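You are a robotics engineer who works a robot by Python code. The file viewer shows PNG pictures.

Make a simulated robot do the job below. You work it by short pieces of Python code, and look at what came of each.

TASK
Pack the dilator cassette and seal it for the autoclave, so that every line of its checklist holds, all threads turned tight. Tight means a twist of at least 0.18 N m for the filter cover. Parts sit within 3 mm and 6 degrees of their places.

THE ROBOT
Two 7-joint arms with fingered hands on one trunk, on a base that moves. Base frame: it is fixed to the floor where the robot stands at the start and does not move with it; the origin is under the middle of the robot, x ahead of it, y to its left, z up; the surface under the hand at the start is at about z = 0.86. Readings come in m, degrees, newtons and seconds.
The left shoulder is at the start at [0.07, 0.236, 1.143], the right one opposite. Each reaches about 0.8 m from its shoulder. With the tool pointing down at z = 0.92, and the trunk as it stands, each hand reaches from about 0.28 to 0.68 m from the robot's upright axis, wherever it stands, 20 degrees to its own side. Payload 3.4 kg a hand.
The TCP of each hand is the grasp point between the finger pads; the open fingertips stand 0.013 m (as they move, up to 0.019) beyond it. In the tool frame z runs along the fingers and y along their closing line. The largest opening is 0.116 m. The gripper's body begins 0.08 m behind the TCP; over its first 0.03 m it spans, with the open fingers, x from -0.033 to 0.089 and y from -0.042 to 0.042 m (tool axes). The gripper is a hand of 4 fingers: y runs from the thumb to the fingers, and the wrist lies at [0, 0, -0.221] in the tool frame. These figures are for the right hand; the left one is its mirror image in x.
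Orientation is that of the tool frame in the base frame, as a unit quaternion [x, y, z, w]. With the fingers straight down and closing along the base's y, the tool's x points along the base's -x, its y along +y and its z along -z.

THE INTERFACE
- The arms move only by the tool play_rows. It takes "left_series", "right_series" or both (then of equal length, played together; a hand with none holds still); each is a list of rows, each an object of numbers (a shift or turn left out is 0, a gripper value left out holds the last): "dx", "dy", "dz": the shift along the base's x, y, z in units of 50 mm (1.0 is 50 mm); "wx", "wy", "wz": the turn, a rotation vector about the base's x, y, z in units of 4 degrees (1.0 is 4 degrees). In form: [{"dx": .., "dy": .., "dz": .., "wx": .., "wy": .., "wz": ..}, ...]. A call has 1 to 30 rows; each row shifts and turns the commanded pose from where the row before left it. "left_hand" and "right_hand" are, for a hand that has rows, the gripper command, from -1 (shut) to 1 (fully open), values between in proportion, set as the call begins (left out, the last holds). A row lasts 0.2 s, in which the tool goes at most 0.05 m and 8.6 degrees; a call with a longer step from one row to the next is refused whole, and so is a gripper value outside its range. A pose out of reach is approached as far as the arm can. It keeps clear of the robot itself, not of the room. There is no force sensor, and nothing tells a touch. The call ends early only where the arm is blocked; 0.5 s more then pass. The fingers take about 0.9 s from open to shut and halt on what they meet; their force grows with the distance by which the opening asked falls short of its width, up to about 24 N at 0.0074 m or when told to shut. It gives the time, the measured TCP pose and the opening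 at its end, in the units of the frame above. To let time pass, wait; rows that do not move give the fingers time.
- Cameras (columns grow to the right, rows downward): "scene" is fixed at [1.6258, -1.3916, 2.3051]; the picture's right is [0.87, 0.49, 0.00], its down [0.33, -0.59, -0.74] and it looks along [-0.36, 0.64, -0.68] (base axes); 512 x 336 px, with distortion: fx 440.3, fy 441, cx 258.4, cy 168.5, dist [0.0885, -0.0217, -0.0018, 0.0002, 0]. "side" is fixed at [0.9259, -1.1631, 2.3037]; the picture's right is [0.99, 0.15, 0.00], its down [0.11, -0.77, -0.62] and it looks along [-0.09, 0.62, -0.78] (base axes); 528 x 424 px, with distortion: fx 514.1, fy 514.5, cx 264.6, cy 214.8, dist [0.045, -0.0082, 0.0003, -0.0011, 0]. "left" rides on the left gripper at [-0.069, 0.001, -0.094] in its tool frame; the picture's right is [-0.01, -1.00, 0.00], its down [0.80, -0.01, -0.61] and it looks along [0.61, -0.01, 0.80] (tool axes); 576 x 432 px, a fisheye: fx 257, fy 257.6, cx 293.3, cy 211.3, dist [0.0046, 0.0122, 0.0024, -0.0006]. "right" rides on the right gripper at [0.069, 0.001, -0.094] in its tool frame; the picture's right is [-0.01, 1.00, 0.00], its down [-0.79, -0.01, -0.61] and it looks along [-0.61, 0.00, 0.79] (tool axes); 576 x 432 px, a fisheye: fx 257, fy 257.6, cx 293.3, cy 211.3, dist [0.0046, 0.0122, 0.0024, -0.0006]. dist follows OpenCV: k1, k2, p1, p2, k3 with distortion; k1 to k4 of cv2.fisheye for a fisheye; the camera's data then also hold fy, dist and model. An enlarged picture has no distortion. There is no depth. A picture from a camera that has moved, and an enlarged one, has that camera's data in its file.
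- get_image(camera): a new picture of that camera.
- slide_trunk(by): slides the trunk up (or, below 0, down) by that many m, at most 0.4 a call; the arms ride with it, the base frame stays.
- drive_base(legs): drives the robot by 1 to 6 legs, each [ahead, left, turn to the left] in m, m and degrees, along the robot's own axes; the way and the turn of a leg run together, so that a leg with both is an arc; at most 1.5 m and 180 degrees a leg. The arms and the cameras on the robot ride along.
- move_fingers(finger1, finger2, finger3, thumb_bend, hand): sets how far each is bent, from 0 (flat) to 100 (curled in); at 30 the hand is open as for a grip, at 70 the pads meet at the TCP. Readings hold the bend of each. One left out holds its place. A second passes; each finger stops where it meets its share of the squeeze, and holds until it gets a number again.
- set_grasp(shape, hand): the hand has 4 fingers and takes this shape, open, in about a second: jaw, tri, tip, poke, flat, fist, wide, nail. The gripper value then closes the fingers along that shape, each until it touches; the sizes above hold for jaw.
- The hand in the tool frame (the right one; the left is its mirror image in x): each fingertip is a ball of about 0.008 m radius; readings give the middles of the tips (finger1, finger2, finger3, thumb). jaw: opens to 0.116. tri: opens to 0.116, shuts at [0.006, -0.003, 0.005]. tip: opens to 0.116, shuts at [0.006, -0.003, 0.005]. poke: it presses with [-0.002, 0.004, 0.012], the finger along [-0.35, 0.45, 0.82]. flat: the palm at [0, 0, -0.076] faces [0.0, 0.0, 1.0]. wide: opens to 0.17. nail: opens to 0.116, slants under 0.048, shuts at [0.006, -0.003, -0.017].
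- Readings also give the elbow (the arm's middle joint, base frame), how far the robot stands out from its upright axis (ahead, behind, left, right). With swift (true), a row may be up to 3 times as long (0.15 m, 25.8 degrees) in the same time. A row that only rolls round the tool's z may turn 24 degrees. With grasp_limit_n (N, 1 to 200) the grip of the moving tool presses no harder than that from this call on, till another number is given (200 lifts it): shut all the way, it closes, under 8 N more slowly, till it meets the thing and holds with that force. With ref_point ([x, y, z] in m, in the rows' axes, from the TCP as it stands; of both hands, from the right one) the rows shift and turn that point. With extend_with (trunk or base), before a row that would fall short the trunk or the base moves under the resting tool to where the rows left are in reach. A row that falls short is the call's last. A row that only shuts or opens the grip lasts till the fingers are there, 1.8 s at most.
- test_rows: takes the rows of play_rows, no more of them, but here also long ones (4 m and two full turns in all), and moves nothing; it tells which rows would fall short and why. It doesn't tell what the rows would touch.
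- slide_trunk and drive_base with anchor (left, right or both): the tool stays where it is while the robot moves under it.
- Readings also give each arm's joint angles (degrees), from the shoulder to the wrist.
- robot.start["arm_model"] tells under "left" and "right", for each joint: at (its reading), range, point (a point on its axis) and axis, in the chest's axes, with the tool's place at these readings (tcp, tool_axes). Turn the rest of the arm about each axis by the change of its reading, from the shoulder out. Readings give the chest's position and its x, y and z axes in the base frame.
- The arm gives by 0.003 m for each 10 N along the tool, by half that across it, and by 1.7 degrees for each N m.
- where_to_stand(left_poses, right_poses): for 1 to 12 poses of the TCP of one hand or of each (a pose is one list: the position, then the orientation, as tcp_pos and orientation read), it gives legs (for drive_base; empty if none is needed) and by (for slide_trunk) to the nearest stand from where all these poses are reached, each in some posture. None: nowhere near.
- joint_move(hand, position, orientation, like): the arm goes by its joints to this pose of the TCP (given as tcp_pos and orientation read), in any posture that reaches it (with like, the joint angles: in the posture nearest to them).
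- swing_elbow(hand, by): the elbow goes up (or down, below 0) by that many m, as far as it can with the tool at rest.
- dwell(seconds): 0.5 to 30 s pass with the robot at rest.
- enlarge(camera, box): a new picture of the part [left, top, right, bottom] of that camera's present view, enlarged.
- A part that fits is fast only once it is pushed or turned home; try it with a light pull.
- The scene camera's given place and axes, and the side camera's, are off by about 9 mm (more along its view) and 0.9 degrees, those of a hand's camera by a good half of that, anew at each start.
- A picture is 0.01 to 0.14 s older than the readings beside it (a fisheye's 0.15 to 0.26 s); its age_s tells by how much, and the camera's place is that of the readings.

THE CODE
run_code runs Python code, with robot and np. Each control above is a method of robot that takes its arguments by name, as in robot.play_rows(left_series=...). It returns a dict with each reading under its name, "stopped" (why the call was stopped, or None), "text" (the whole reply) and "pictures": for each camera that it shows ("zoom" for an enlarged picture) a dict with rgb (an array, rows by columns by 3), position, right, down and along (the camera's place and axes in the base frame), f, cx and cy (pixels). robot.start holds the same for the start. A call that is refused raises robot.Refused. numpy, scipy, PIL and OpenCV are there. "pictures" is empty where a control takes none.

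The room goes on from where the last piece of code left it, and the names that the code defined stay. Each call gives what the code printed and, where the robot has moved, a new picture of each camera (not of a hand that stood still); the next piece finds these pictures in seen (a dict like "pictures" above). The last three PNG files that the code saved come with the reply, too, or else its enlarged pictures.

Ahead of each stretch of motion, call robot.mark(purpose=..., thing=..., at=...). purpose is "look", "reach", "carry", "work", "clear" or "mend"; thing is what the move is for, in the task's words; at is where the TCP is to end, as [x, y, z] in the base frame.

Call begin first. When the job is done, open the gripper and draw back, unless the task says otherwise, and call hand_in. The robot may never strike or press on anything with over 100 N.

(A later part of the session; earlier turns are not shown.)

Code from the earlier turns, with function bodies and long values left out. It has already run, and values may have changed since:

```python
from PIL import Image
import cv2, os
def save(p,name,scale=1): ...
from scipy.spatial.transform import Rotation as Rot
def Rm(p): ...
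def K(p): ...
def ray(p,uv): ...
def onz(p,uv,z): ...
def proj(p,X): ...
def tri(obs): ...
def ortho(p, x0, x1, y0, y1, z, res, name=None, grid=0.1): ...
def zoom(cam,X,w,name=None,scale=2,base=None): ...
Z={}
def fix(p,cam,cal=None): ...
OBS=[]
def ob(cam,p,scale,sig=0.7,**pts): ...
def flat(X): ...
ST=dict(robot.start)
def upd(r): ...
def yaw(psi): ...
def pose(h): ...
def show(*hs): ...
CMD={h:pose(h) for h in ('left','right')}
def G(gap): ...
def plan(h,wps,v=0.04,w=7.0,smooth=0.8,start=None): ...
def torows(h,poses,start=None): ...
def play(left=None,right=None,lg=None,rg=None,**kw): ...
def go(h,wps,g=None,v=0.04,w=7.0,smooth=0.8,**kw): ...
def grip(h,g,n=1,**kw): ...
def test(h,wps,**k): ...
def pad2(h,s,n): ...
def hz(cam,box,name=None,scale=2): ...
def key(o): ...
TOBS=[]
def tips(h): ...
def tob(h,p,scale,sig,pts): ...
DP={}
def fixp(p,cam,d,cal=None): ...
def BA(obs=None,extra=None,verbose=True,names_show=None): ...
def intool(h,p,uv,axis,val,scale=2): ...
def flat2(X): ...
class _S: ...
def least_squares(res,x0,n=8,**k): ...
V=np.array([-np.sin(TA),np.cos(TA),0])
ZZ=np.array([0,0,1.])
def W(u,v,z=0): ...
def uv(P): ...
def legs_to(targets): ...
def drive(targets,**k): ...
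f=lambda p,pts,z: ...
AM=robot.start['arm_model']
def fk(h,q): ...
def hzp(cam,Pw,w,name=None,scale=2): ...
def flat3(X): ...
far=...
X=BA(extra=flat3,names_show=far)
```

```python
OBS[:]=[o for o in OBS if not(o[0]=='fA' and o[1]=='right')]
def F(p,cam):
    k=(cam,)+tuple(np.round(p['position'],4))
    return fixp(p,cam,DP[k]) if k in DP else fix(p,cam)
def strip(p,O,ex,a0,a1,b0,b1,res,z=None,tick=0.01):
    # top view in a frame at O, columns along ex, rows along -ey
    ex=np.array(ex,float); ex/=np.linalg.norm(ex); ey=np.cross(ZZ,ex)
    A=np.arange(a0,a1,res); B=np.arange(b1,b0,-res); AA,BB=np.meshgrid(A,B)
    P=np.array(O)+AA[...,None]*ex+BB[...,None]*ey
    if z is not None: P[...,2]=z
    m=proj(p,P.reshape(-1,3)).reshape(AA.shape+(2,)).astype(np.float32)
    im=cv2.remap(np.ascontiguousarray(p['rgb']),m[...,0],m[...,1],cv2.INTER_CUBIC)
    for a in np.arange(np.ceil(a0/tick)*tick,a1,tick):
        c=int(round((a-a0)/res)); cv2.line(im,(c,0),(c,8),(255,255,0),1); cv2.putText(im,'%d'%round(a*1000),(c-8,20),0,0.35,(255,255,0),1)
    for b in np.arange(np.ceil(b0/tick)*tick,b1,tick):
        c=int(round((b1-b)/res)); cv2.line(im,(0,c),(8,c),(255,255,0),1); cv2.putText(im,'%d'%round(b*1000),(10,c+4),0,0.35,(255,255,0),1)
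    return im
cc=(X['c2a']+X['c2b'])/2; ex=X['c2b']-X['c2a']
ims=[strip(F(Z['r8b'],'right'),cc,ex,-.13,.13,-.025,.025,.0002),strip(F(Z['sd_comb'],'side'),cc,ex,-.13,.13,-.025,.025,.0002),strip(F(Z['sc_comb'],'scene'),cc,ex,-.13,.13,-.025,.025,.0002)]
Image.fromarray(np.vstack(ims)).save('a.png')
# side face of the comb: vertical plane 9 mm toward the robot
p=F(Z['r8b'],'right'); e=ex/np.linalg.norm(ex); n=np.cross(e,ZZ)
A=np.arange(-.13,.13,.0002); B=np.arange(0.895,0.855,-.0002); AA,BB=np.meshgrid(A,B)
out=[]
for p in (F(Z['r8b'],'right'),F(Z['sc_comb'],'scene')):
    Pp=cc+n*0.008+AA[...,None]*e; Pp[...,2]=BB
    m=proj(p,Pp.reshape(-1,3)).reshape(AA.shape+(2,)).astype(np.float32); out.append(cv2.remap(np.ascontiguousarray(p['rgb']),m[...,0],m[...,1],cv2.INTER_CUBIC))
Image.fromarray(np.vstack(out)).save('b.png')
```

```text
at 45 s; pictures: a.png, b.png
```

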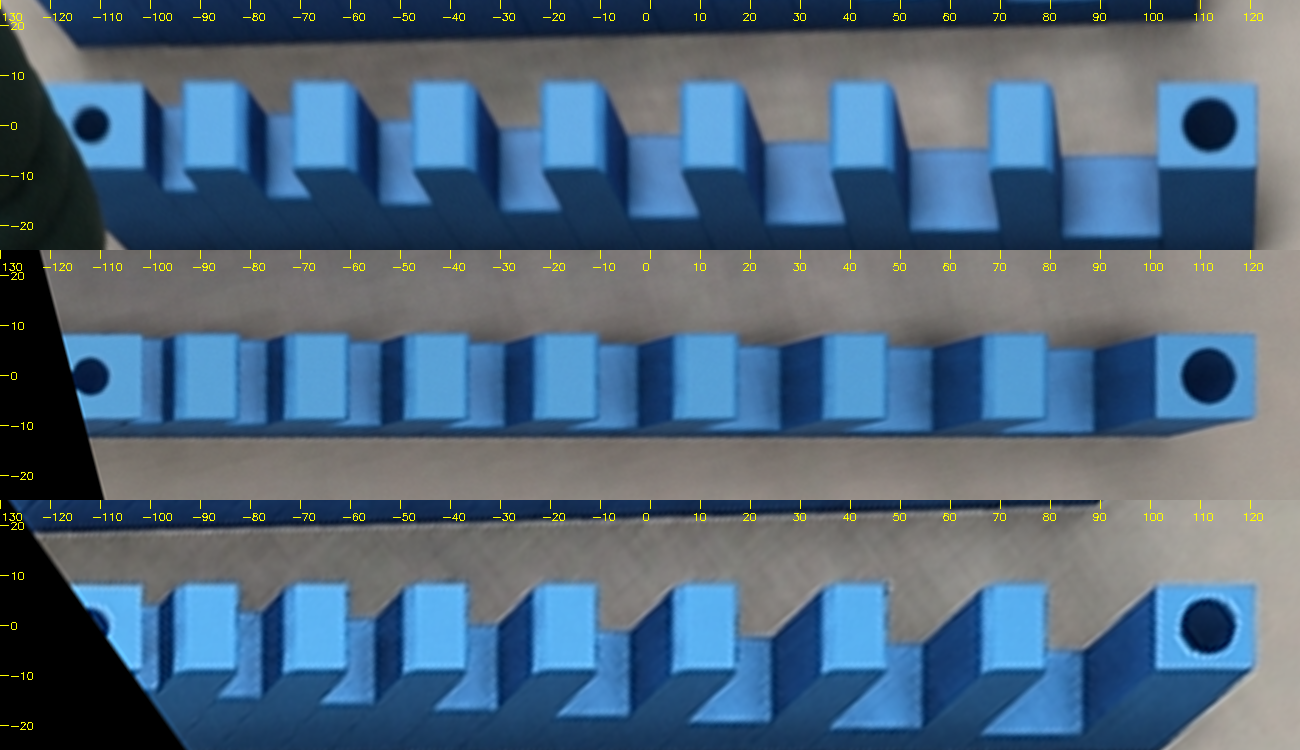

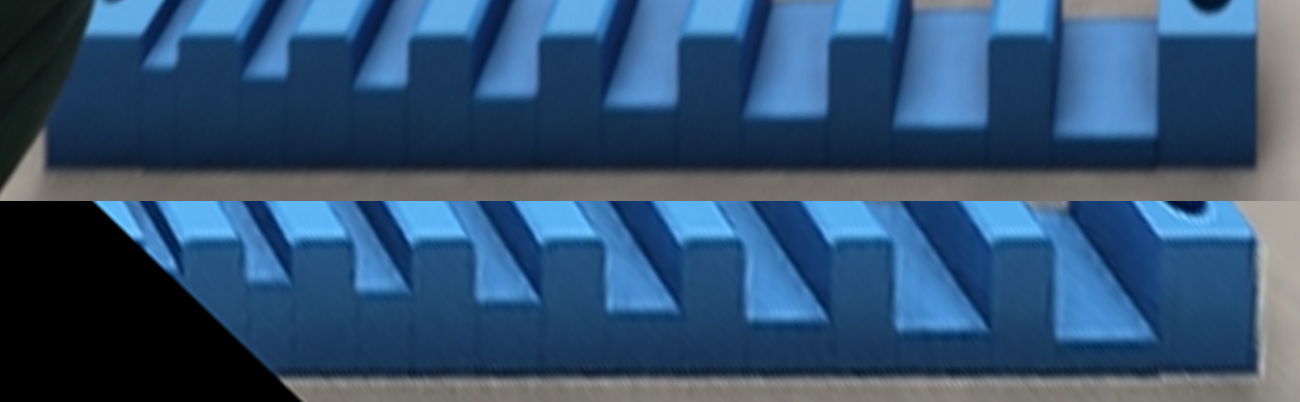

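```python
def T2(*a):
    Xx,e=tri([(F(p,c),(np.array(q,float)+.5)/s-.5) for c,p,s,q in a]); return uv(Xx),np.round(e,4)
for a,b in (((362,41),(537,95)),((943,162),(960,291)),((765,900),(497,753)),((119,750),(52,519)),((475,234),(590,271)),((754,293),(794,367))):
    print(T2(('side',Z['sd_cas'],2.2,a),('scene',Z['sc_cas'],2.4,b)))
p=F(Z['r8a'],'right'); im=strip(p,W(0.94,0.127,0.915),V,-.2,.2,-.13,.13,.0004,tick=0.02); Image.fromarray(im).save('a.png')
p=F(Z['sd_cas'],'side'); im=strip(p,W(0.94,0.127,0.915),V,-.2,.2,-.13,.13,.0004,tick=0.02); Image.fromarray(im).save('b.png')
def ang(d): return np.degrees(np.arctan2(d[1],d[0]))
def combgrasp(a,b):
    e=(X[b]-X[a])/np.linalg.norm(X[b]-X[a]); c=(X[a]+X[b])/2-0.0019*e
    return c,yaw(ang(e)+180)   # tool x (camera side) toward the thick post's end
c,Rg=combgrasp('c2a','c2b'); print(c,Rg.apply([1,0,0]))
test('right',[([c[0],c[1],0.93],Rg),([c[0],c[1],0.884],None)])
c1,Rg1=combgrasp('c1a','c1b')
test('right',[([c1[0],c1[1],0.93],Rg1),([c1[0],c1[1],0.884],None)])
```

```text
(array([0.8386, 0.286 , 0.9199]), array([0.0003, 0.0003]))
(array([1.0436, 0.2878, 0.9183]), array([0.0005, 0.0005]))
(array([ 1.0443, -0.0311,  0.9166]), array([0.0003, 0.0003]))
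(array([ 0.8373, -0.032 ,  0.9166]), array([0.0006, 0.0006]))
(array([0.8908, 0.2514, 0.8735]), array([0.0005, 0.0005]))
(array([0.9902, 0.2529, 0.8726]), array([0.0006, 0.0006]))
[ 0.8009 -0.368   0.8887] [0.1052 0.9945 0.    ]
right hand would fall short: row 10, 11, 12, 13, 15 (row 10: joint 1, 2 at its end (1 is at the shoulder); short by 0.019 m and 5.0 degrees; another posture of the arm reaches the last pose; with extend_with the robot looks for a place from which the rows are in reach)
right fingertips at the last pose, as now bent (base frame): [[0.871, -0.354, 0.879], [0.866, -0.392, 0.879], [0.735, -0.378, 0.879], [0.739, -0.34, 0.879]]
right hand would fall short: row 9, 10, 11, 12, 13 (row 9: joint 1, 2 at its end (1 is at the shoulder); short by 0.03 m and 7.0 degrees; another posture of the arm reaches the last pose; with extend_with the robot looks for a place from which the rows are in reach)
right fingertips at the last pose, as now bent (base frame): [[0.821, -0.36, 0.879], [0.818, -0.398, 0.879], [0.686, -0.387, 0.879], [0.69, -0.349, 0.879]]
at 45 s; pictures: scene, side, a.png, b.png
```

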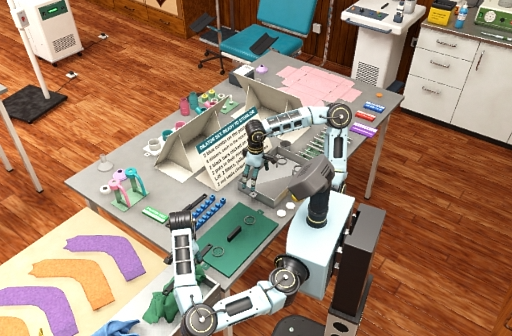

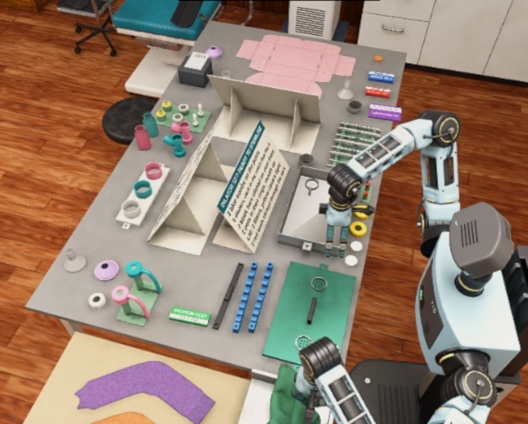

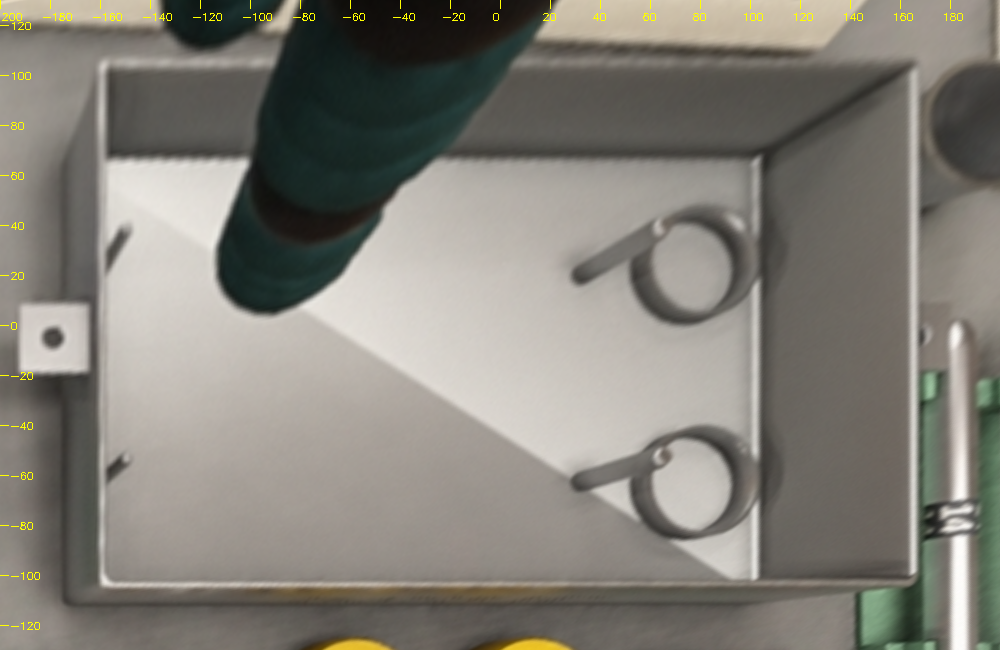

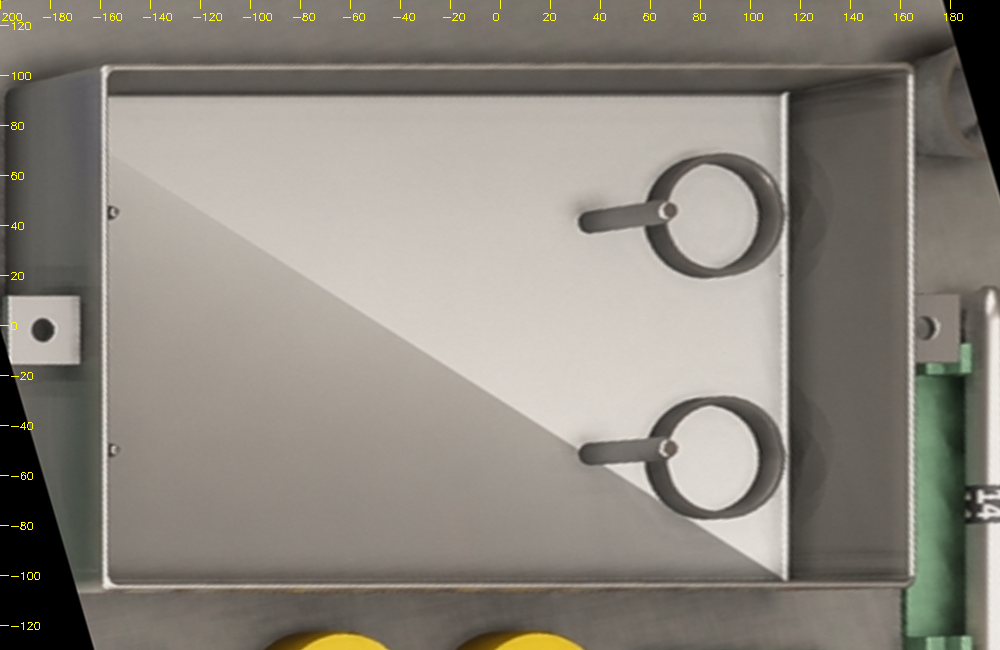

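```python
from scipy.optimize import least_squares as lsq
def chest(stand=None,dz=0):
    if stand is None: return np.array(ST['chest position'])+[0,0,dz],Rot.from_matrix(np.array(ST['chest axes']).T)
    return W(stand[0],stand[1],1.143+dz),Rot.from_euler('z',stand[2]-7.8,degrees=True)
def ik(h,P,R,ez,q0,stand=None,dz=0):
    c,C=chest(stand,dz); p=C.inv().apply(P-c); r=C.inv()*R; rg=np.array(AM[h]['range'])
    def res(q):
        a,b,pts=fk(h,q); return np.r_[(a-p)*1000,np.degrees((b*r.inv()).as_rotvec())*3,(pts[3][2]-ez)*30]
    s=lsq(res,np.clip(q0,rg[:,0]+1,rg[:,1]-1),bounds=(rg[:,0],rg[:,1]))
    pts=C.apply(fk(h,s.x)[2])+c
    return s.x.round(1),round(float(np.abs(res(s.x)[:6]).max()),2),uv(pts[3]).round(3)
q0=[80,60,70,90,90,100,0]
for ez in (0.0,0.05,0.1):
    print('ez',ez)
    for nm,P,R in (('pre',[c[0],c[1],0.95],Rg),('comb2',[c[0],c[1],0.884],Rg),('comb1',[c1[0],c1[1],0.884],Rg1),('far',W(0.892,0.092,0.95),Rg),('near',W(0.988,0.092,0.888),Rg),('nearhi',W(0.988,0.092,0.97),Rg)):
        print(nm,*ik('right',np.array(P),R,ez,q0))
```

```text
ez 0.0
pre [109.8 -23.  147.   38.   40.8  87.4   9.7] 26.0 [ 1.081 -0.18   1.208]
comb2 [102.7 -23.  147.   38.   40.8  80.2   9.5] 25.74 [ 1.075 -0.182  1.176]
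comb1 [101.7 -23.  147.   34.7  38.9  74.   10.6] 2.55 [ 1.075 -0.182  1.172]
far [ 89.2 -20.4  84.2  93.7  90.4  95.5 -63.3] 0.0 [ 1.061 -0.16   1.142]
near [112.5 -23.  117.  117.9  78.8  65.4 -77.6] 0.19 [ 1.083 -0.171  1.231]
nearhi [128.4 -23.  116.8 117.5  61.2  67.4 -70.2] 0.28 [ 1.116 -0.164  1.296]
ez 0.05
pre [109.8 -23.  147.   38.1  40.8  87.3   9.7] 25.99 [ 1.081 -0.18   1.208]
comb2 [102.7 -23.  147.   38.   40.8  80.2   9.5] 25.74 [ 1.075 -0.182  1.176]
comb1 [101.7 -23.  147.   34.7  38.9  74.   10.6] 2.54 [ 1.075 -0.182  1.172]
far [101.6 -20.2  98.3  93.7  79.4  85.1 -62.4] 0.0 [ 1.065 -0.158  1.192]
near [112.6 -23.  117.1 118.   78.7  65.3 -77.6] 0.08 [ 1.083 -0.17   1.231]
nearhi [128.5 -23.  116.9 117.5  61.1  67.3 -70.1] 0.19 [ 1.116 -0.164  1.296]
ez 0.1
pre [109.8 -23.  147.   38.1  40.8  87.3   9.7] 25.98 [ 1.081 -0.18   1.208]
comb2 [102.7 -23.  147.   38.1  40.8  80.2   9.5] 25.73 [ 1.075 -0.182  1.176]
comb1 [101.7 -23.  147.   34.7  38.9  74.   10.6] 2.54 [ 1.075 -0.182  1.172]
far [114.  -16.9 112.7  93.7  67.3  74.4 -59.2] 0.0 [ 1.073 -0.143  1.242]
near [115.2 -21.7 119.4 118.   76.7  62.8 -77. ] 0.0 [ 1.084 -0.165  1.242]
nearhi [128.6 -23.  117.  117.5  61.   67.2 -70.1] 0.1 [ 1.117 -0.164  1.296]
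at 45 s; pictures: none, as the robot has not moved
```

```python
q0=[80,60,-70,90,-90,100,0]
for ez in (0.0,0.05,0.1):
    print('ez',ez)
    for nm,P,R in (('pre',[c[0],c[1],0.95],Rg),('comb2',[c[0],c[1],0.884],Rg),('comb1',[c1[0],c1[1],0.884],Rg1),('far',W(0.892,0.092,0.95),Rg),('near',W(0.988,0.092,0.888),Rg),('nearhi',W(0.988,0.092,0.97),Rg)):
        print(nm,*ik('right',np.array(P),R,ez,q0))
print('self motion at the present pose')
q=ST['right_joint angles']; P,R=pose('right')
for ez in (0.23,0.2,0.17,0.14,0.11,0.08): 
    q,e,el=ik('right',P,R,ez,q); print(q,e,el)
```

```text
ez 0.0
pre [ 89.1  21.7 -82.9  66.8 -93.5  95.9  54.8] 0.0 [ 1.034 -0.019  1.142]
comb2 [ 90.8  21.5 -98.6  66.6 -86.   82.7  54.7] 0.0 [ 1.034 -0.021  1.142]
comb1 [  91.4    7.4 -104.8   39.2  -77.7   81.9   39.2] 0.0 [ 1.037 -0.087  1.142]
far [ 86.8  78.7 -81.5  93.7 -90.3  95.5  24.9] 0.0 [1.175 0.202 1.143]
near [ 84.5  97.  -91.1 118.  -92.5  83.9  31. ] 0.0 [1.257 0.231 1.143]
nearhi [ 98.8  96.6 -89.3 117.6 -86.5  98.9  31.2] 0.0 [1.255 0.231 1.143]
ez 0.05
pre [ 102.3   20.8 -105.4   66.9  -75.1   84.7   53.7] 0.0 [ 1.038 -0.022  1.192]
comb2 [ 103.8   16.9 -121.6   66.6  -65.9   71.2   51.8] 0.0 [ 1.037 -0.037  1.192]
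comb1 [ 103.7   -1.5 -147.    39.2  -33.8   70.5   31.3] 0.02 [ 1.047 -0.116  1.184]
far [ 135.    74.4 -138.3   93.8  -79.3   85.    23.9] 0.0 [1.177 0.198 1.193]
near [ 23.  102.8 -36.  118.  -85.1  73.6  30.8] 0.0 [1.249 0.225 1.193]
nearhi [ 37.2 102.7 -34.  117.6 -79.3  88.7  29.9] 0.0 [1.261 0.227 1.193]
ez 0.1
pre [ 115.3   14.3 -129.3   66.9  -53.2   73.3   48.1] 0.0 [ 1.051 -0.045  1.242]
comb2 [ 115.4    5.7 -147.    66.6  -37.7   59.7   41.9] 0.0 [ 1.053 -0.08   1.239]
comb1 [ 103.8   -1.5 -147.    39.4  -33.8   70.4   31.3] 0.11 [ 1.047 -0.116  1.185]
far [ 141.4   72.  -147.    93.7  -76.4   82.3   23.3] 0.03 [1.177 0.195 1.206]
near [  3.7 113.5 -23.6 118.  -76.6  62.7  29. ] 0.0 [1.237 0.207 1.243]
nearhi [ 19.3 113.  -22.8 117.6 -71.5  78.5  27.3] 0.0 [1.263 0.213 1.243]
self motion at the present pose
[ -8.3 145.9  34.3 113.3 -33.   81.6 131.1] 0.0 [1.223 0.086 1.373]
[-17.4 137.4  46.3 113.3 -41.5  87.7 139.2] 0.0 [1.192 0.11  1.343]
[-28.2 131.7  59.3 113.3 -48.1  93.8 145.3] 0.0 [1.165 0.123 1.313]
[-40.7 128.2  73.8 113.3 -53.5 100.  150.4] 0.0 [1.14  0.129 1.283]
[-54.1 126.9  89.2 113.3 -58.3 106.3 154.8] 0.0 [1.118 0.127 1.253]
[-66.  127.7 102.7 113.4 -62.2 112.  158.2] 0.0 [1.101 0.122 1.226]
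at 45 s; pictures: none, as the robot has not moved
```

```python
qg,e,el=ik('right',np.array([c[0],c[1],0.95]),Rg,0.0,q0)
cp,C=chest(); qa=np.array(ST['right_joint angles'])
for t in np.linspace(0,1,11):
    p,R,pts=fk('right',qa+(qg-qa)*t); print(round(t,1),uv(C.apply(p)+cp).round(3),'z',(C*R).apply([0,0,1]).round(2),'elbow',uv(C.apply(pts[3])+cp).round(2),'wrist',uv(C.apply(pts[5])+cp).round(2))
```

```text
0.0 [ 1.031 -0.144  1.131] z [-0. -0. -1.] elbow [1.23 0.09 1.38] wrist [ 1.03 -0.14  1.35]
0.1 [ 0.985 -0.072  1.165] z [-0.14 -0.14 -0.98] elbow [1.25 0.14 1.34] wrist [ 1.01 -0.04  1.38]
0.2 [ 0.957 -0.001  1.167] z [-0.23 -0.26 -0.94] elbow [1.27 0.19 1.29] wrist [1.   0.06 1.37]
0.3 [0.935 0.048 1.138] z [-0.27 -0.37 -0.89] elbow [1.26 0.22 1.24] wrist [0.98 0.14 1.33]
0.4 [0.914 0.064 1.088] z [-0.26 -0.48 -0.84] elbow [1.24 0.23 1.18] wrist [0.96 0.18 1.27]
0.5 [0.891 0.043 1.034] z [-0.2  -0.55 -0.81] elbow [1.21 0.22 1.13] wrist [0.92 0.17 1.21]
0.6 [ 0.872 -0.009  0.988] z [-0.1  -0.59 -0.8 ] elbow [1.16 0.19 1.1 ] wrist [0.88 0.12 1.17]
0.7 [ 0.859 -0.078  0.956] z [ 0.01 -0.56 -0.83] elbow [1.12 0.15 1.08] wrist [0.84 0.04 1.14]
0.8 [ 0.853 -0.149  0.94 ] z [ 0.1  -0.45 -0.89] elbow [1.08 0.1  1.09] wrist [ 0.82 -0.05  1.14]
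0.9 [ 0.85  -0.21   0.937] z [ 0.1  -0.25 -0.96] elbow [1.05 0.04 1.11] wrist [ 0.82 -0.16  1.15]
1.0 [ 0.843 -0.256  0.95 ] z [-0.  0. -1.] elbow [ 1.03 -0.02  1.14] wrist [ 0.84 -0.26  1.17]
at 45 s; pictures: none, as the robot has not moved
```

```python
Pg=np.array([c[0],c[1],1.02])
qg,e,el=ik('right',Pg,Rg,0.01,q0); print(qg,e,el)
zs=[]
for t in np.linspace(0,1,21):
    p,R,pts=fk('right',qa+(qg-qa)*t); zs.append(min((C.apply(p+R.apply([x,y,0.013]))+cp)[2] for x in(-.027,.027) for y in(-.074,.074)))
print(np.round(zs,3))
if e<0.5 and min(zs)>0.94:
    robot.mark(purpose='reach',thing='blue comb',at=[float(c[0]),float(c[1]),0.884])
    r=upd(robot.joint_move(hand='right',position=[float(x) for x in Pg],orientation=[float(x) for x in Rg.as_quat()],like=[float(x) for x in qg]))
    CMD['right']=(Pg,Rg); show()
    Z['r9']=hz('right',[153,0,433,280],'a.png')
```

```text
[ 89.8  18.2 -69.6  63.1 -99.7 108.   53.2] 0.0 [ 1.033 -0.035  1.152]
[1.118 1.134 1.145 1.147 1.142 1.129 1.11  1.087 1.06  1.033 1.008 0.985 0.966 0.953 0.945 0.942 0.945 0.953 0.966 0.984 1.007]
left [ 0.9781 -0.7162  1.0588] ypr [-94.78   0.16  -0.01] gap 0.0096 q [98.0, 60.5, -74.3, 113.1, -77.0, 108.9, 46.8] elbow [1.1835, -0.9231, 1.1752]
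right [ 0.8002 -0.3672  1.0204] ypr [-96.24   0.     0.  ] gap 0.1162 q [89.1, 19.2, -69.1, 65.0, -99.9, 108.2, 54.2] elbow [1.0191, -0.1709, 1.1531]
base [1.3773, -0.4498, -176.0] chest [1.3731, -0.448, 1.1476] t 49.5
at 50 s; pictures: scene, right, side, a.png
```

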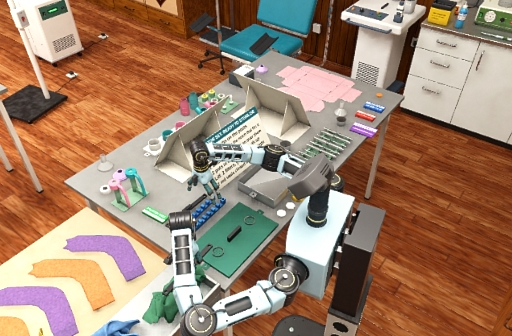

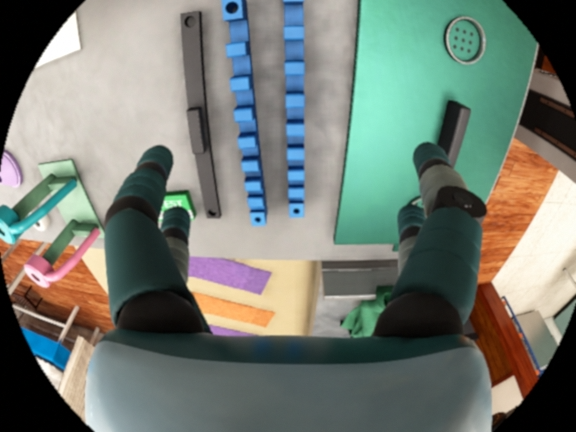

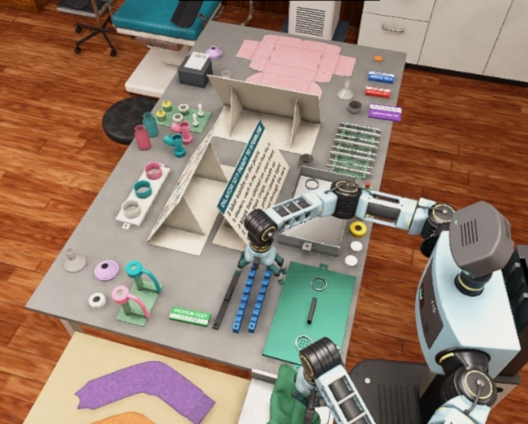

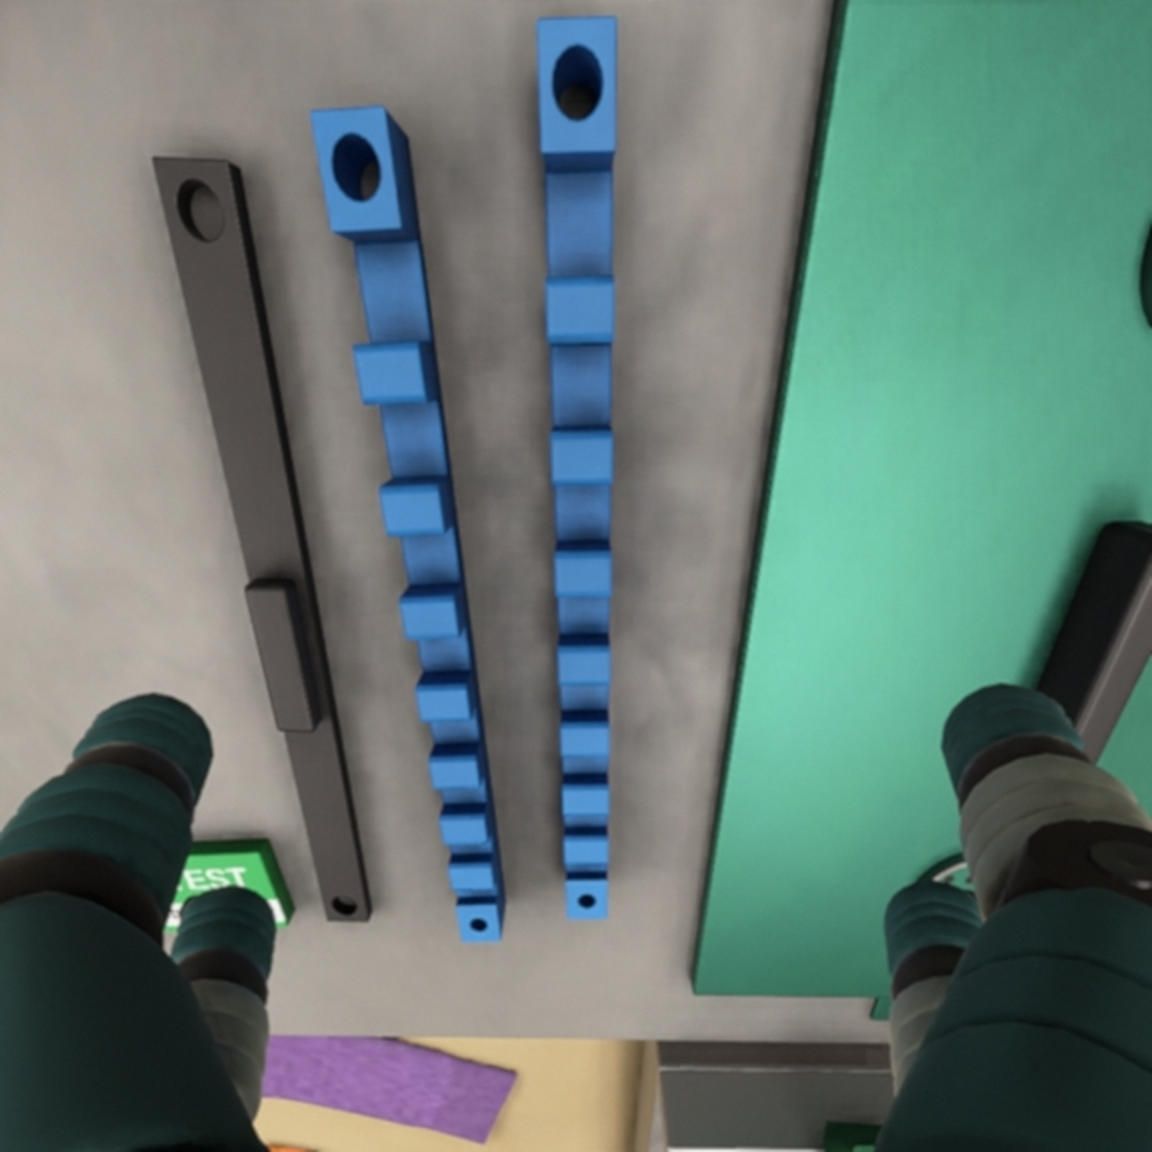

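```python
ob('right',Z['r9'],2,c2b=(577,82),c1b=(356,167),b2b=(201,210),c2a=(586,901),c1a=(479,925),b2a=(344,905))
tob('right',Z['r9'],2,2.5,{0:(1005,745),3:(150,754)})
X=BA(extra=flat3,names_show=('c1a','c1b','c2a','c2b','b2a','b2b'))
c,Rg=combgrasp('c2a','c2b'); print(c,uv(c))
robot.mark(purpose='reach',thing='blue comb',at=[float(c[0]),float(c[1]),0.884])
go('right',[([c[0],c[1],0.915],Rg)],g=G(0.026),v=0.03)
show('right')
Z['r10']=hz('right',[143,40,443,340],'a.png')
```

```text
Traceback (most recent call last):
  File "code16", line 45, in BA
    s=least_squares(res,x0,loss='soft_l1',f_scale=2,x_scale=0.001,max_nfev=25)
  File "code18", line 6, in least_squares
    r=res(x); J=np.empty((len(r),len(x)))
  File "code16", line 43, in res
    if extra: r.append(np.array(extra(X)))
                                ~~~~~^^^
  File "code29", line 14, in flat3
    return flat2(X)+[(X['p1b'][2]-X[n][2])/.0002 for n in ('p2b','p1a','p2a')]+[(X['c1a'][2]-X[n][2])/.0002 for n in ('c1b','c2a','c2b')]+[(X['earA'][2]-X['earB'][2])/.0002]+[(X['lidc'][2]-X[n][2])/.0003 for n in ('lidc2','fA','fB')]+[(L(X['c1a']-X['c1b'])-L(X[a]-X[b]))/.0002 for a,b in (('c2a','c2b'),('p1a','p1b'),('p2a','p2b'),('b2a','b2b'),('b1a','b1b'))]
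                                                                                                                                                                                             ~^^^
KeyError: 'fA'
at 50 s; pictures: none, as the robot has not moved
```

```python
def flat3(X):
    L=np.linalg.norm
    return flat2(X)+[(X['p1b'][2]-X[n][2])/.0002 for n in ('p2b','p1a','p2a')]+[(X['c1a'][2]-X[n][2])/.0002 for n in ('c1b','c2a','c2b')]+[(X['earA'][2]-X['earB'][2])/.0002]+[(X['lidc'][2]-X[n][2])/.0003 for n in ('lidc2','fB')]+[(L(X['c1a']-X['c1b'])-L(X[a]-X[b]))/.0002 for a,b in (('c2a','c2b'),('p1a','p1b'),('p2a','p2b'),('b2a','b2b'),('b1a','b1b'))]
X=BA(extra=flat3,names_show=('c1a','c1b','c2a','c2b','b2a','b2b'))
c,Rg=combgrasp('c2a','c2b'); print(c,uv(c))
robot.mark(purpose='reach',thing='blue comb',at=[float(c[0]),float(c[1]),0.884])
go('right',[([c[0],c[1],0.915],Rg)],g=G(0.026),v=0.03)
show('right')
Z['r10']=hz('right',[143,40,443,340],'a.png')
```

```text
scene [-0.8443 -0.2453 -0.0628] [ 3.5568 -4.6337  0.4102]
side [ 0.455  -0.094   0.1506] [ 0.0497 -6.3937  8.5946]
left [0.0624 0.0144 0.1542] [ 1.116   0.0241 -2.8091]
right [0.1827 0.3892 0.0984] [ 0.8816  4.3958 -0.9576]
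left [ 0.1602 -0.0311  1.1528] [ 0.01 -0.05  0.03] [0.7 0.2 0.2]
left [ 0.2264 -0.062   1.0199] [-0.   -0.02 -0.02] [ 0.1 -0.9 -0.8]
left [ 0.2317 -0.0114  0.9769] [-0.04  0.02 -0.03] [-0.8 -0.3  0.7]
left [ 0.2948 -0.1121  1.1349] [ 0.13 -0.07  0.05] [ 0.7  1.6 -1. ]
left [0.5602 0.2312 1.134 ] [-0.02  0.03 -0.04] [-0.3  0.1  0.2]
right [ 0.2959 -0.1882  1.2252] [0.02 0.05 0.01] [-0.5  0.4  0.9]
right [ 0.8083 -0.2965  1.1155] [-0.02  0.08  0.03] [-1.1 -0.9  0. ]
right [ 1.0668 -0.2776  1.2247] [ 0.01  0.05 -0.09] [0.5 0.5 1. ]
tips [ 1.9  0.9  1.6  1.4  1.1  2.9  0.6  1.4 -1.3 -2.5 -1.9 -0.2  0.1 -0.9 -0.7 -3.4 -0.6 -0.4  2.  -0.1]
b2a [ 0.6802 -0.4806  0.869 ] [('side', 0.3), ('scene', 0.4), ('right', 0.1), ('right', 0.3)]
b2b [ 0.7147 -0.2601  0.869 ] [('side', 0.4), ('scene', 0.2), ('right', 0.1), ('right', 0.5)]
c1a [ 0.7425 -0.4832  0.8878] [('side', 0.3), ('scene', 0.3), ('right', 0.3), ('right', 0.4)]
c1b [ 0.7602 -0.2607  0.8878] [('side', 0.1), ('scene', 0.3), ('right', 0.1), ('right', 0.1)]
c2a [ 0.7887 -0.4759  0.8878] [('side', 0.1), ('right', 0.2), ('right', 0.4)]
c2b [ 0.8119 -0.2539  0.8878] [('side', 0.2), ('scene', 0.1), ('right', 0.2), ('side', 0.1), ('right', 0.2)]
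[ 0.8001 -0.3668  0.8878] [ 0.8425 -0.2548  0.8878]
  right at [ 0.7994 -0.3675  0.9157] err mm [-0.7 -0.7  0.7] deg [-0.   -0.   -0.26] gap 0.0253
right [ 0.7994 -0.3675  0.9157] ypr [-96.24   0.     0.  ] gap 0.0253 q [81.6, 22.1, -77.2, 68.5, -100.9, 95.9, 55.0] elbow [1.0244, -0.1575, 1.1116]
base [1.3773, -0.4498, -176.0] chest [1.3728, -0.4484, 1.1463] t 51.3
at 51 s; pictures: scene, right, side, a.png
```

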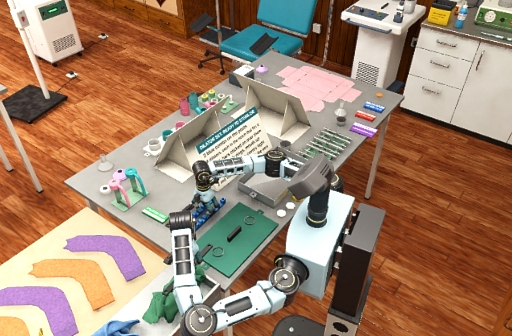

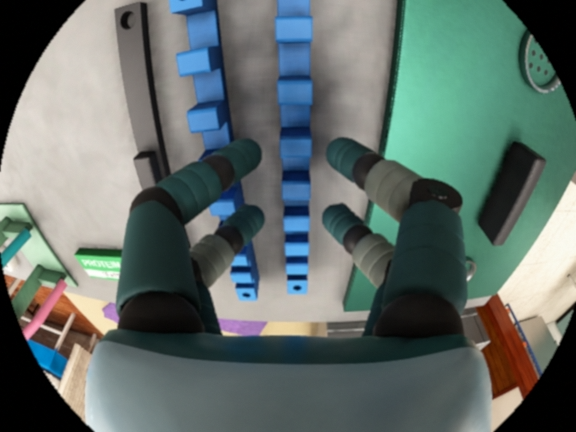

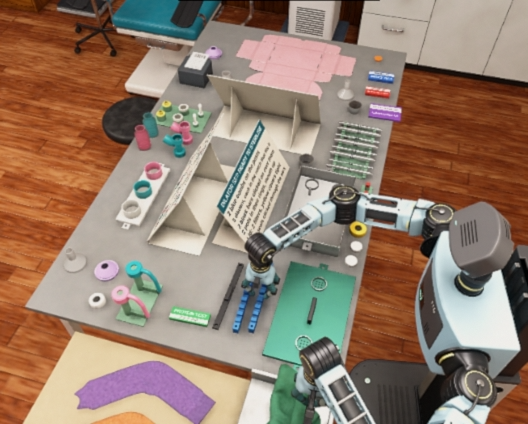

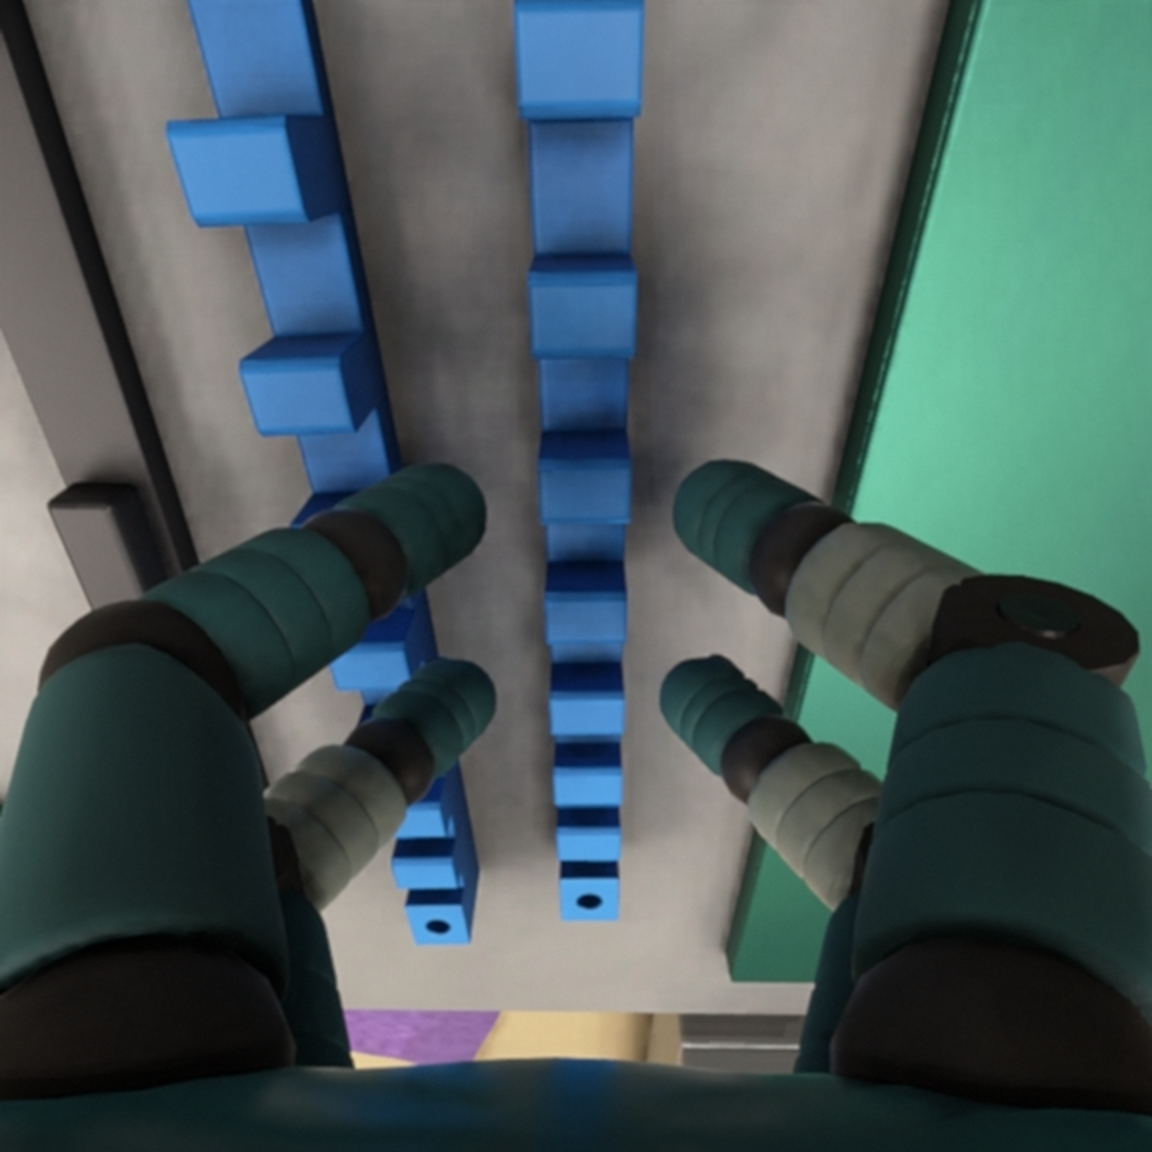

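```python
MOUNT={'left':np.array([-0.069,0.001,-0.094]),'right':np.array([0.069,0.001,-0.094])}
def nomtips(h,gap):
    s=1 if h=='right' else -1; y=gap/2+0.008
    return np.array([[s*.019,y,.005],[-s*.019,y,.005],[-s*.019,-y,.005],[s*.019,-y,.005]])
# nominal camera pose in the tool frame, from present readings
CT={}
for h in ('left','right'):
    p=robot.get_image(camera=h)['pictures'][h]; P,R=pose(h)
    CT[h]=(R.inv().apply(p['position']-P),R.inv().apply(Rm(p))); print(h,CT[h])
def toolcam(p,h):
    q={k:v for k,v in p.items()}; q['position']=CT[h][0]; q['right'],q['down'],q['along']=CT[h][1]; return q
def tob(h,p,scale,sig,gap,pts):
    T=nomtips(h,gap); q=toolcam({k:v for k,v in p.items() if k!='rgb'},h)
    for i,u_ in pts.items(): TOBS.append((h,q,(np.array(u_,float)+.5)/scale-.5,T[i],sig))
TOBS.clear()
tob('left',Z['l2'],2,1.0,0.0295,{0:(417,545),1:(445,725),2:(691,728),3:(717,547)})
tob('left',Z['l3'],2,1.0,0.0215,{0:(444,546),1:(467,725),2:(670,728),3:(690,547)})
tob('right',Z['r10'],2,1.0,0.0256,{0:(723,510),1:(700,696),2:(457,698),3:(437,512)})
ob('right',Z['r10'],2,c2a=(589,901),c1a=(438,926))
Z['r10w']=hz('right',[0,100,130,300],'a.png')
X=BA(extra=flat3,names_show=('c1a','c1b','c2a','c2b','b2a','b2b'))
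def totool(h,pic,Pw):
    # world point -> true tool frame, by way of that picture's refined camera pose
    a=F(pic,h); b=fix(toolcam(pic,h),h)
    return (np.array(Pw)-a['position'])@Rm(a).T@Rm(b)+b['position']
print(totool('right',Z['r10'],[X['c2a'],X['c2b']]))
```

```text
left (array([-0.0712,  0.0007, -0.0937]), array([[-0.0111, -1.    ,  0.0015],
       [ 0.7954, -0.0097, -0.6059],
       [ 0.6059, -0.0056,  0.7955]]))
right (array([ 0.0701,  0.0004, -0.0961]), array([[-0.0071,  1.    , -0.001 ],
       [-0.7961, -0.0062, -0.6051],
       [-0.6051, -0.0035,  0.7961]]))
scene [-0.8572 -0.1901 -0.0456] [ 4.6939 -4.8185  2.2305]
side [ 0.4571 -0.0355  0.1734] [ 1.2982 -6.6721  9.4367]
left [-0.0181 -0.0153  0.1508] [ 1.685   2.3867 -2.6181]
right [0.1936 0.3792 0.1237] [ 0.2981  5.1352 -1.1606]
left [ 0.1602 -0.0311  1.1528] [ 0.03 -0.04  0.03] [0.6 0.5 0. ]
left [ 0.2264 -0.062   1.0199] [ 0.01 -0.01 -0.02] [-0.1 -0.4 -0.9]
left [ 0.2317 -0.0114  0.9769] [-0.03  0.03 -0.04] [-1.  -0.2  0.6]
left [ 0.2948 -0.1121  1.1349] [ 0.12 -0.13  0.05] [ 2.1  1.4 -1.2]
left [0.5602 0.2312 1.134 ] [-0.03  0.01  0.03] [ 0.1 -0.2  0.2]
right [ 0.2959 -0.1882  1.2252] [0.01 0.08 0.01] [-0.8  0.2  1.1]
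right [ 0.8074 -0.2979  1.0118] [ 0.03  0.01 -0.03] [-0.5  0.6 -0.3]
right [ 0.8083 -0.2965  1.1155] [-0.03  0.07  0.05] [-0.8 -0.9  0.3]
right [ 1.0668 -0.2776  1.2247] [-0.02  0.05 -0.06] [ 0.5 -0.2  1.1]
tips [ 2.1 -1.3  0.   1.5 -0.7  1.4 -0.7 -0.4  1.6 -1.7 -0.2  1.6 -1.   1.3 -0.1 -0.5 -3.8 -1.1 -3.1  1.8  6.4  1.2  4.2 -1.2]
b2a [ 0.6802 -0.4809  0.8704] [('side', 0.3), ('scene', 0.4), ('right', 0.1), ('right', 0.4)]
b2b [ 0.7145 -0.2607  0.8703] [('side', 0.5), ('scene', 0.2), ('right', 0.1), ('right', 0.6)]
c1a [ 0.7425 -0.4835  0.8891] [('side', 0.4), ('scene', 0.3), ('right', 0.2), ('right', 0.3), ('right', 0.4)]
c1b [ 0.76   -0.2612  0.8891] [('side', 0.1), ('scene', 0.3), ('right', 0.1), ('right', 0.1)]
c2a [ 0.7885 -0.4762  0.8891] [('side', 0.2), ('right', 0.3), ('right', 0.3), ('right', 0.3)]
c2b [ 0.8116 -0.2544  0.8891] [('side', 0.1), ('scene', 0.2), ('right', 0.1), ('side', 0.1), ('right', 0.2)]
[[-0.1098  0.0016  0.0261]
 [ 0.1131  0.0004  0.0263]]
at 51 s; pictures: a.png
```

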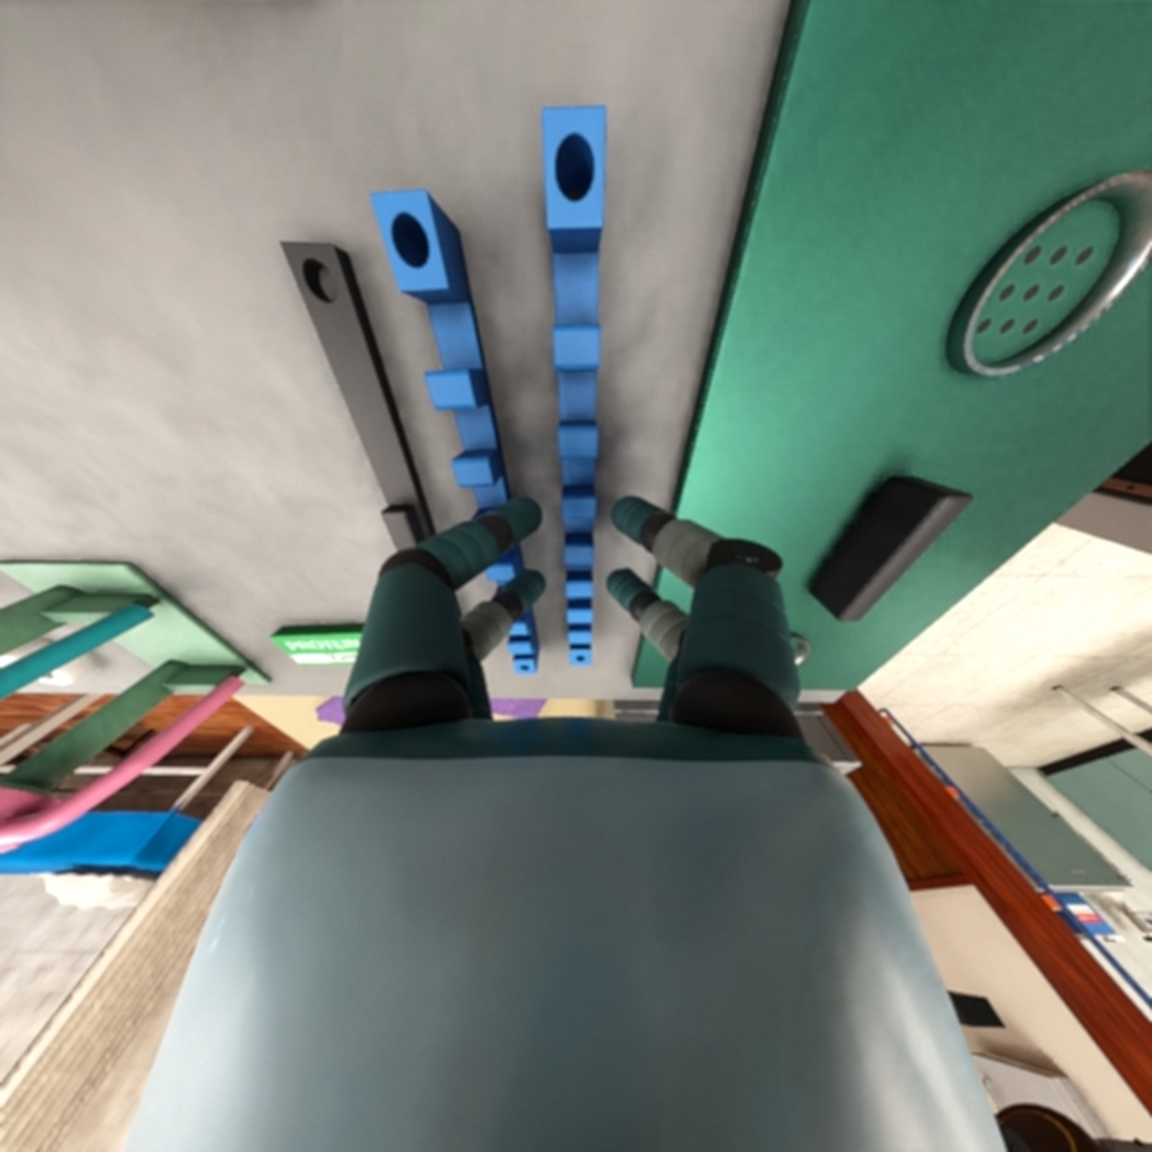

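```python
def orth(M): u_,_,v_=np.linalg.svd(M); return u_@v_
CT['right']=(MOUNT['right'],orth(np.array([[-0.0080,1,-0.0005],[-0.7955,-0.0067,-0.6058],[-0.6058,-0.0045,0.7955]])))
CT['left']=(MOUNT['left'],orth(np.array([[-0.0100,-1,0.001],[0.7952,-0.0086,-0.6063],[0.6063,-0.005,0.7952]])))
TOBS.clear()
tob('left',Z['l2'],2,1.0,0.0295,{0:(417,545),1:(445,725),2:(691,728),3:(717,547)})
tob('left',Z['l3'],2,1.0,0.0215,{0:(444,546),1:(467,725),2:(670,728),3:(690,547)})
tob('right',Z['r10'],2,1.0,0.0256,{0:(723,510),1:(700,696),2:(457,698),3:(437,512)})
ob('right',Z['r10w'],2,sig=0.8,c2b=(574,168),c1b=(410,241),b2b=(318,281),fB=(1031,293))
X=BA(extra=flat3,names_show=('c1a','c1b','c2a','c2b','b2a','b2b','p1a','p1b','fB'))
t=totool('right',Z['r10'],[X['c2a'],X['c2b']]); print(t)
```

```text
scene [-0.8479 -0.25   -0.0871] [ 2.8161 -4.8308  1.2804]
side [ 0.4538 -0.0881  0.1273] [-0.0106 -6.4212  9.0252]
left [0.2762 0.13   0.1344] [ 2.3833 -0.232  -3.4912]
right [0.2517 0.4087 0.046 ] [ 0.1232  5.0523 -1.8672]
left [ 0.1602 -0.0311  1.1528] [ 0.01 -0.04  0.03] [0.6 0.3 0.1]
left [ 0.2264 -0.062   1.0199] [-0.01 -0.   -0.04] [-0.4 -1.3 -0.7]
left [ 0.2317 -0.0114  0.9769] [-0.05  0.03 -0.04] [-1.2 -0.4  0.9]
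left [ 0.2948 -0.1121  1.1349] [ 0.14 -0.09  0.06] [ 1.3  1.9 -0.8]
left [0.5602 0.2312 1.134 ] [-0.02  0.01  0.01] [ 0.  -0.1  0.1]
right [ 0.2959 -0.1882  1.2252] [0.03 0.06 0.01] [-0.7  0.5  0.7]
right [ 0.8074 -0.2979  1.0118] [ 0.02 -0.01 -0.06] [0.3 2.1 0.1]
right [ 0.8083 -0.2965  1.1155] [-0.02  0.07  0.07] [-0.8 -1.3 -0.2]
right [ 1.0668 -0.2776  1.2247] [-0.    0.01 -0.04] [ 0.4 -0.6  0.5]
tips [ 1.7 -1.2  0.1  1.3 -0.5  1.1 -0.6 -0.5  1.2 -1.6 -0.1  1.5 -0.7  1.  -0.1 -0.7 -3.9 -1.5 -3.1  2.5  5.1  2.1  2.2 -1.3]
b2a [ 0.68   -0.481   0.8702] [('side', 0.3), ('scene', 0.4), ('right', 0.0), ('right', 0.3)]
b2b [ 0.7145 -0.2607  0.8701] [('side', 0.4), ('scene', 0.2), ('right', 0.0), ('right', 0.7), ('right', 0.5)]
c1a [ 0.7423 -0.4836  0.8889] [('side', 0.4), ('scene', 0.3), ('right', 0.2), ('right', 0.4), ('right', 0.2)]
c1b [ 0.7601 -0.2613  0.8889] [('side', 0.1), ('scene', 0.3), ('right', 0.1), ('right', 0.1), ('right', 0.2)]
c2a [ 0.7884 -0.4764  0.889 ] [('side', 0.2), ('right', 0.2), ('right', 0.5), ('right', 0.2)]
c2b [ 0.8117 -0.2545  0.8889] [('side', 0.2), ('scene', 0.2), ('right', 0.1), ('side', 0.2), ('right', 0.2), ('right', 0.2)]
fB [ 0.9756 -0.2963  0.8737] [('right', 0.0), ('side', 0.1), ('right', 0.2)]
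p1a [ 0.8804 -0.1389  0.9023] [('side', 1.0), ('right', 0.3)]
p1b [0.9101 0.0822 0.9023] [('side', 0.5), ('scene', 0.2), ('right', 0.2)]
[[-0.1127  0.0014  0.0287]
 [ 0.1104  0.0004  0.0291]]
at 51 s; pictures: none, as the robot has not moved
```

```python
TOBS[:]=[t_[:4]+(2.5,) for t_ in TOBS]
P,R=CMD['right']; tg=P+R.apply([-0.003,0.001,0.0335]); Rg=Rot.from_euler('z',0.25,degrees=True)*R
robot.mark(purpose='reach',thing='blue comb',at=[float(x) for x in tg])
go('right',[(tg,Rg)],v=0.018)
grip('right',-1); print(ST['right_fingertips'])
Z['r11w']=hz('right',[0,100,130,300],'a.png'); Z['r11']=hz('right',[143,40,443,340],'b.png')
```

```text
right at [ 0.8017 -0.3702  0.8811] err mm [ 0.9 -0.3 -0.4] deg [ 0.15 -0.33  0.05] gap 0.0254
  right at [ 0.8016 -0.37    0.8809] err mm [ 0.8 -0.1 -0.6] deg [ 0.07 -0.25  0.05] gap 0.0132
[[0.0192, 0.014, 0.004], [-0.0186, 0.0125, 0.0048], [-0.0191, -0.013, 0.0043], [0.0189, -0.0134, 0.003]]
at 54 s; pictures: scene, right, side, a.png, b.png
```

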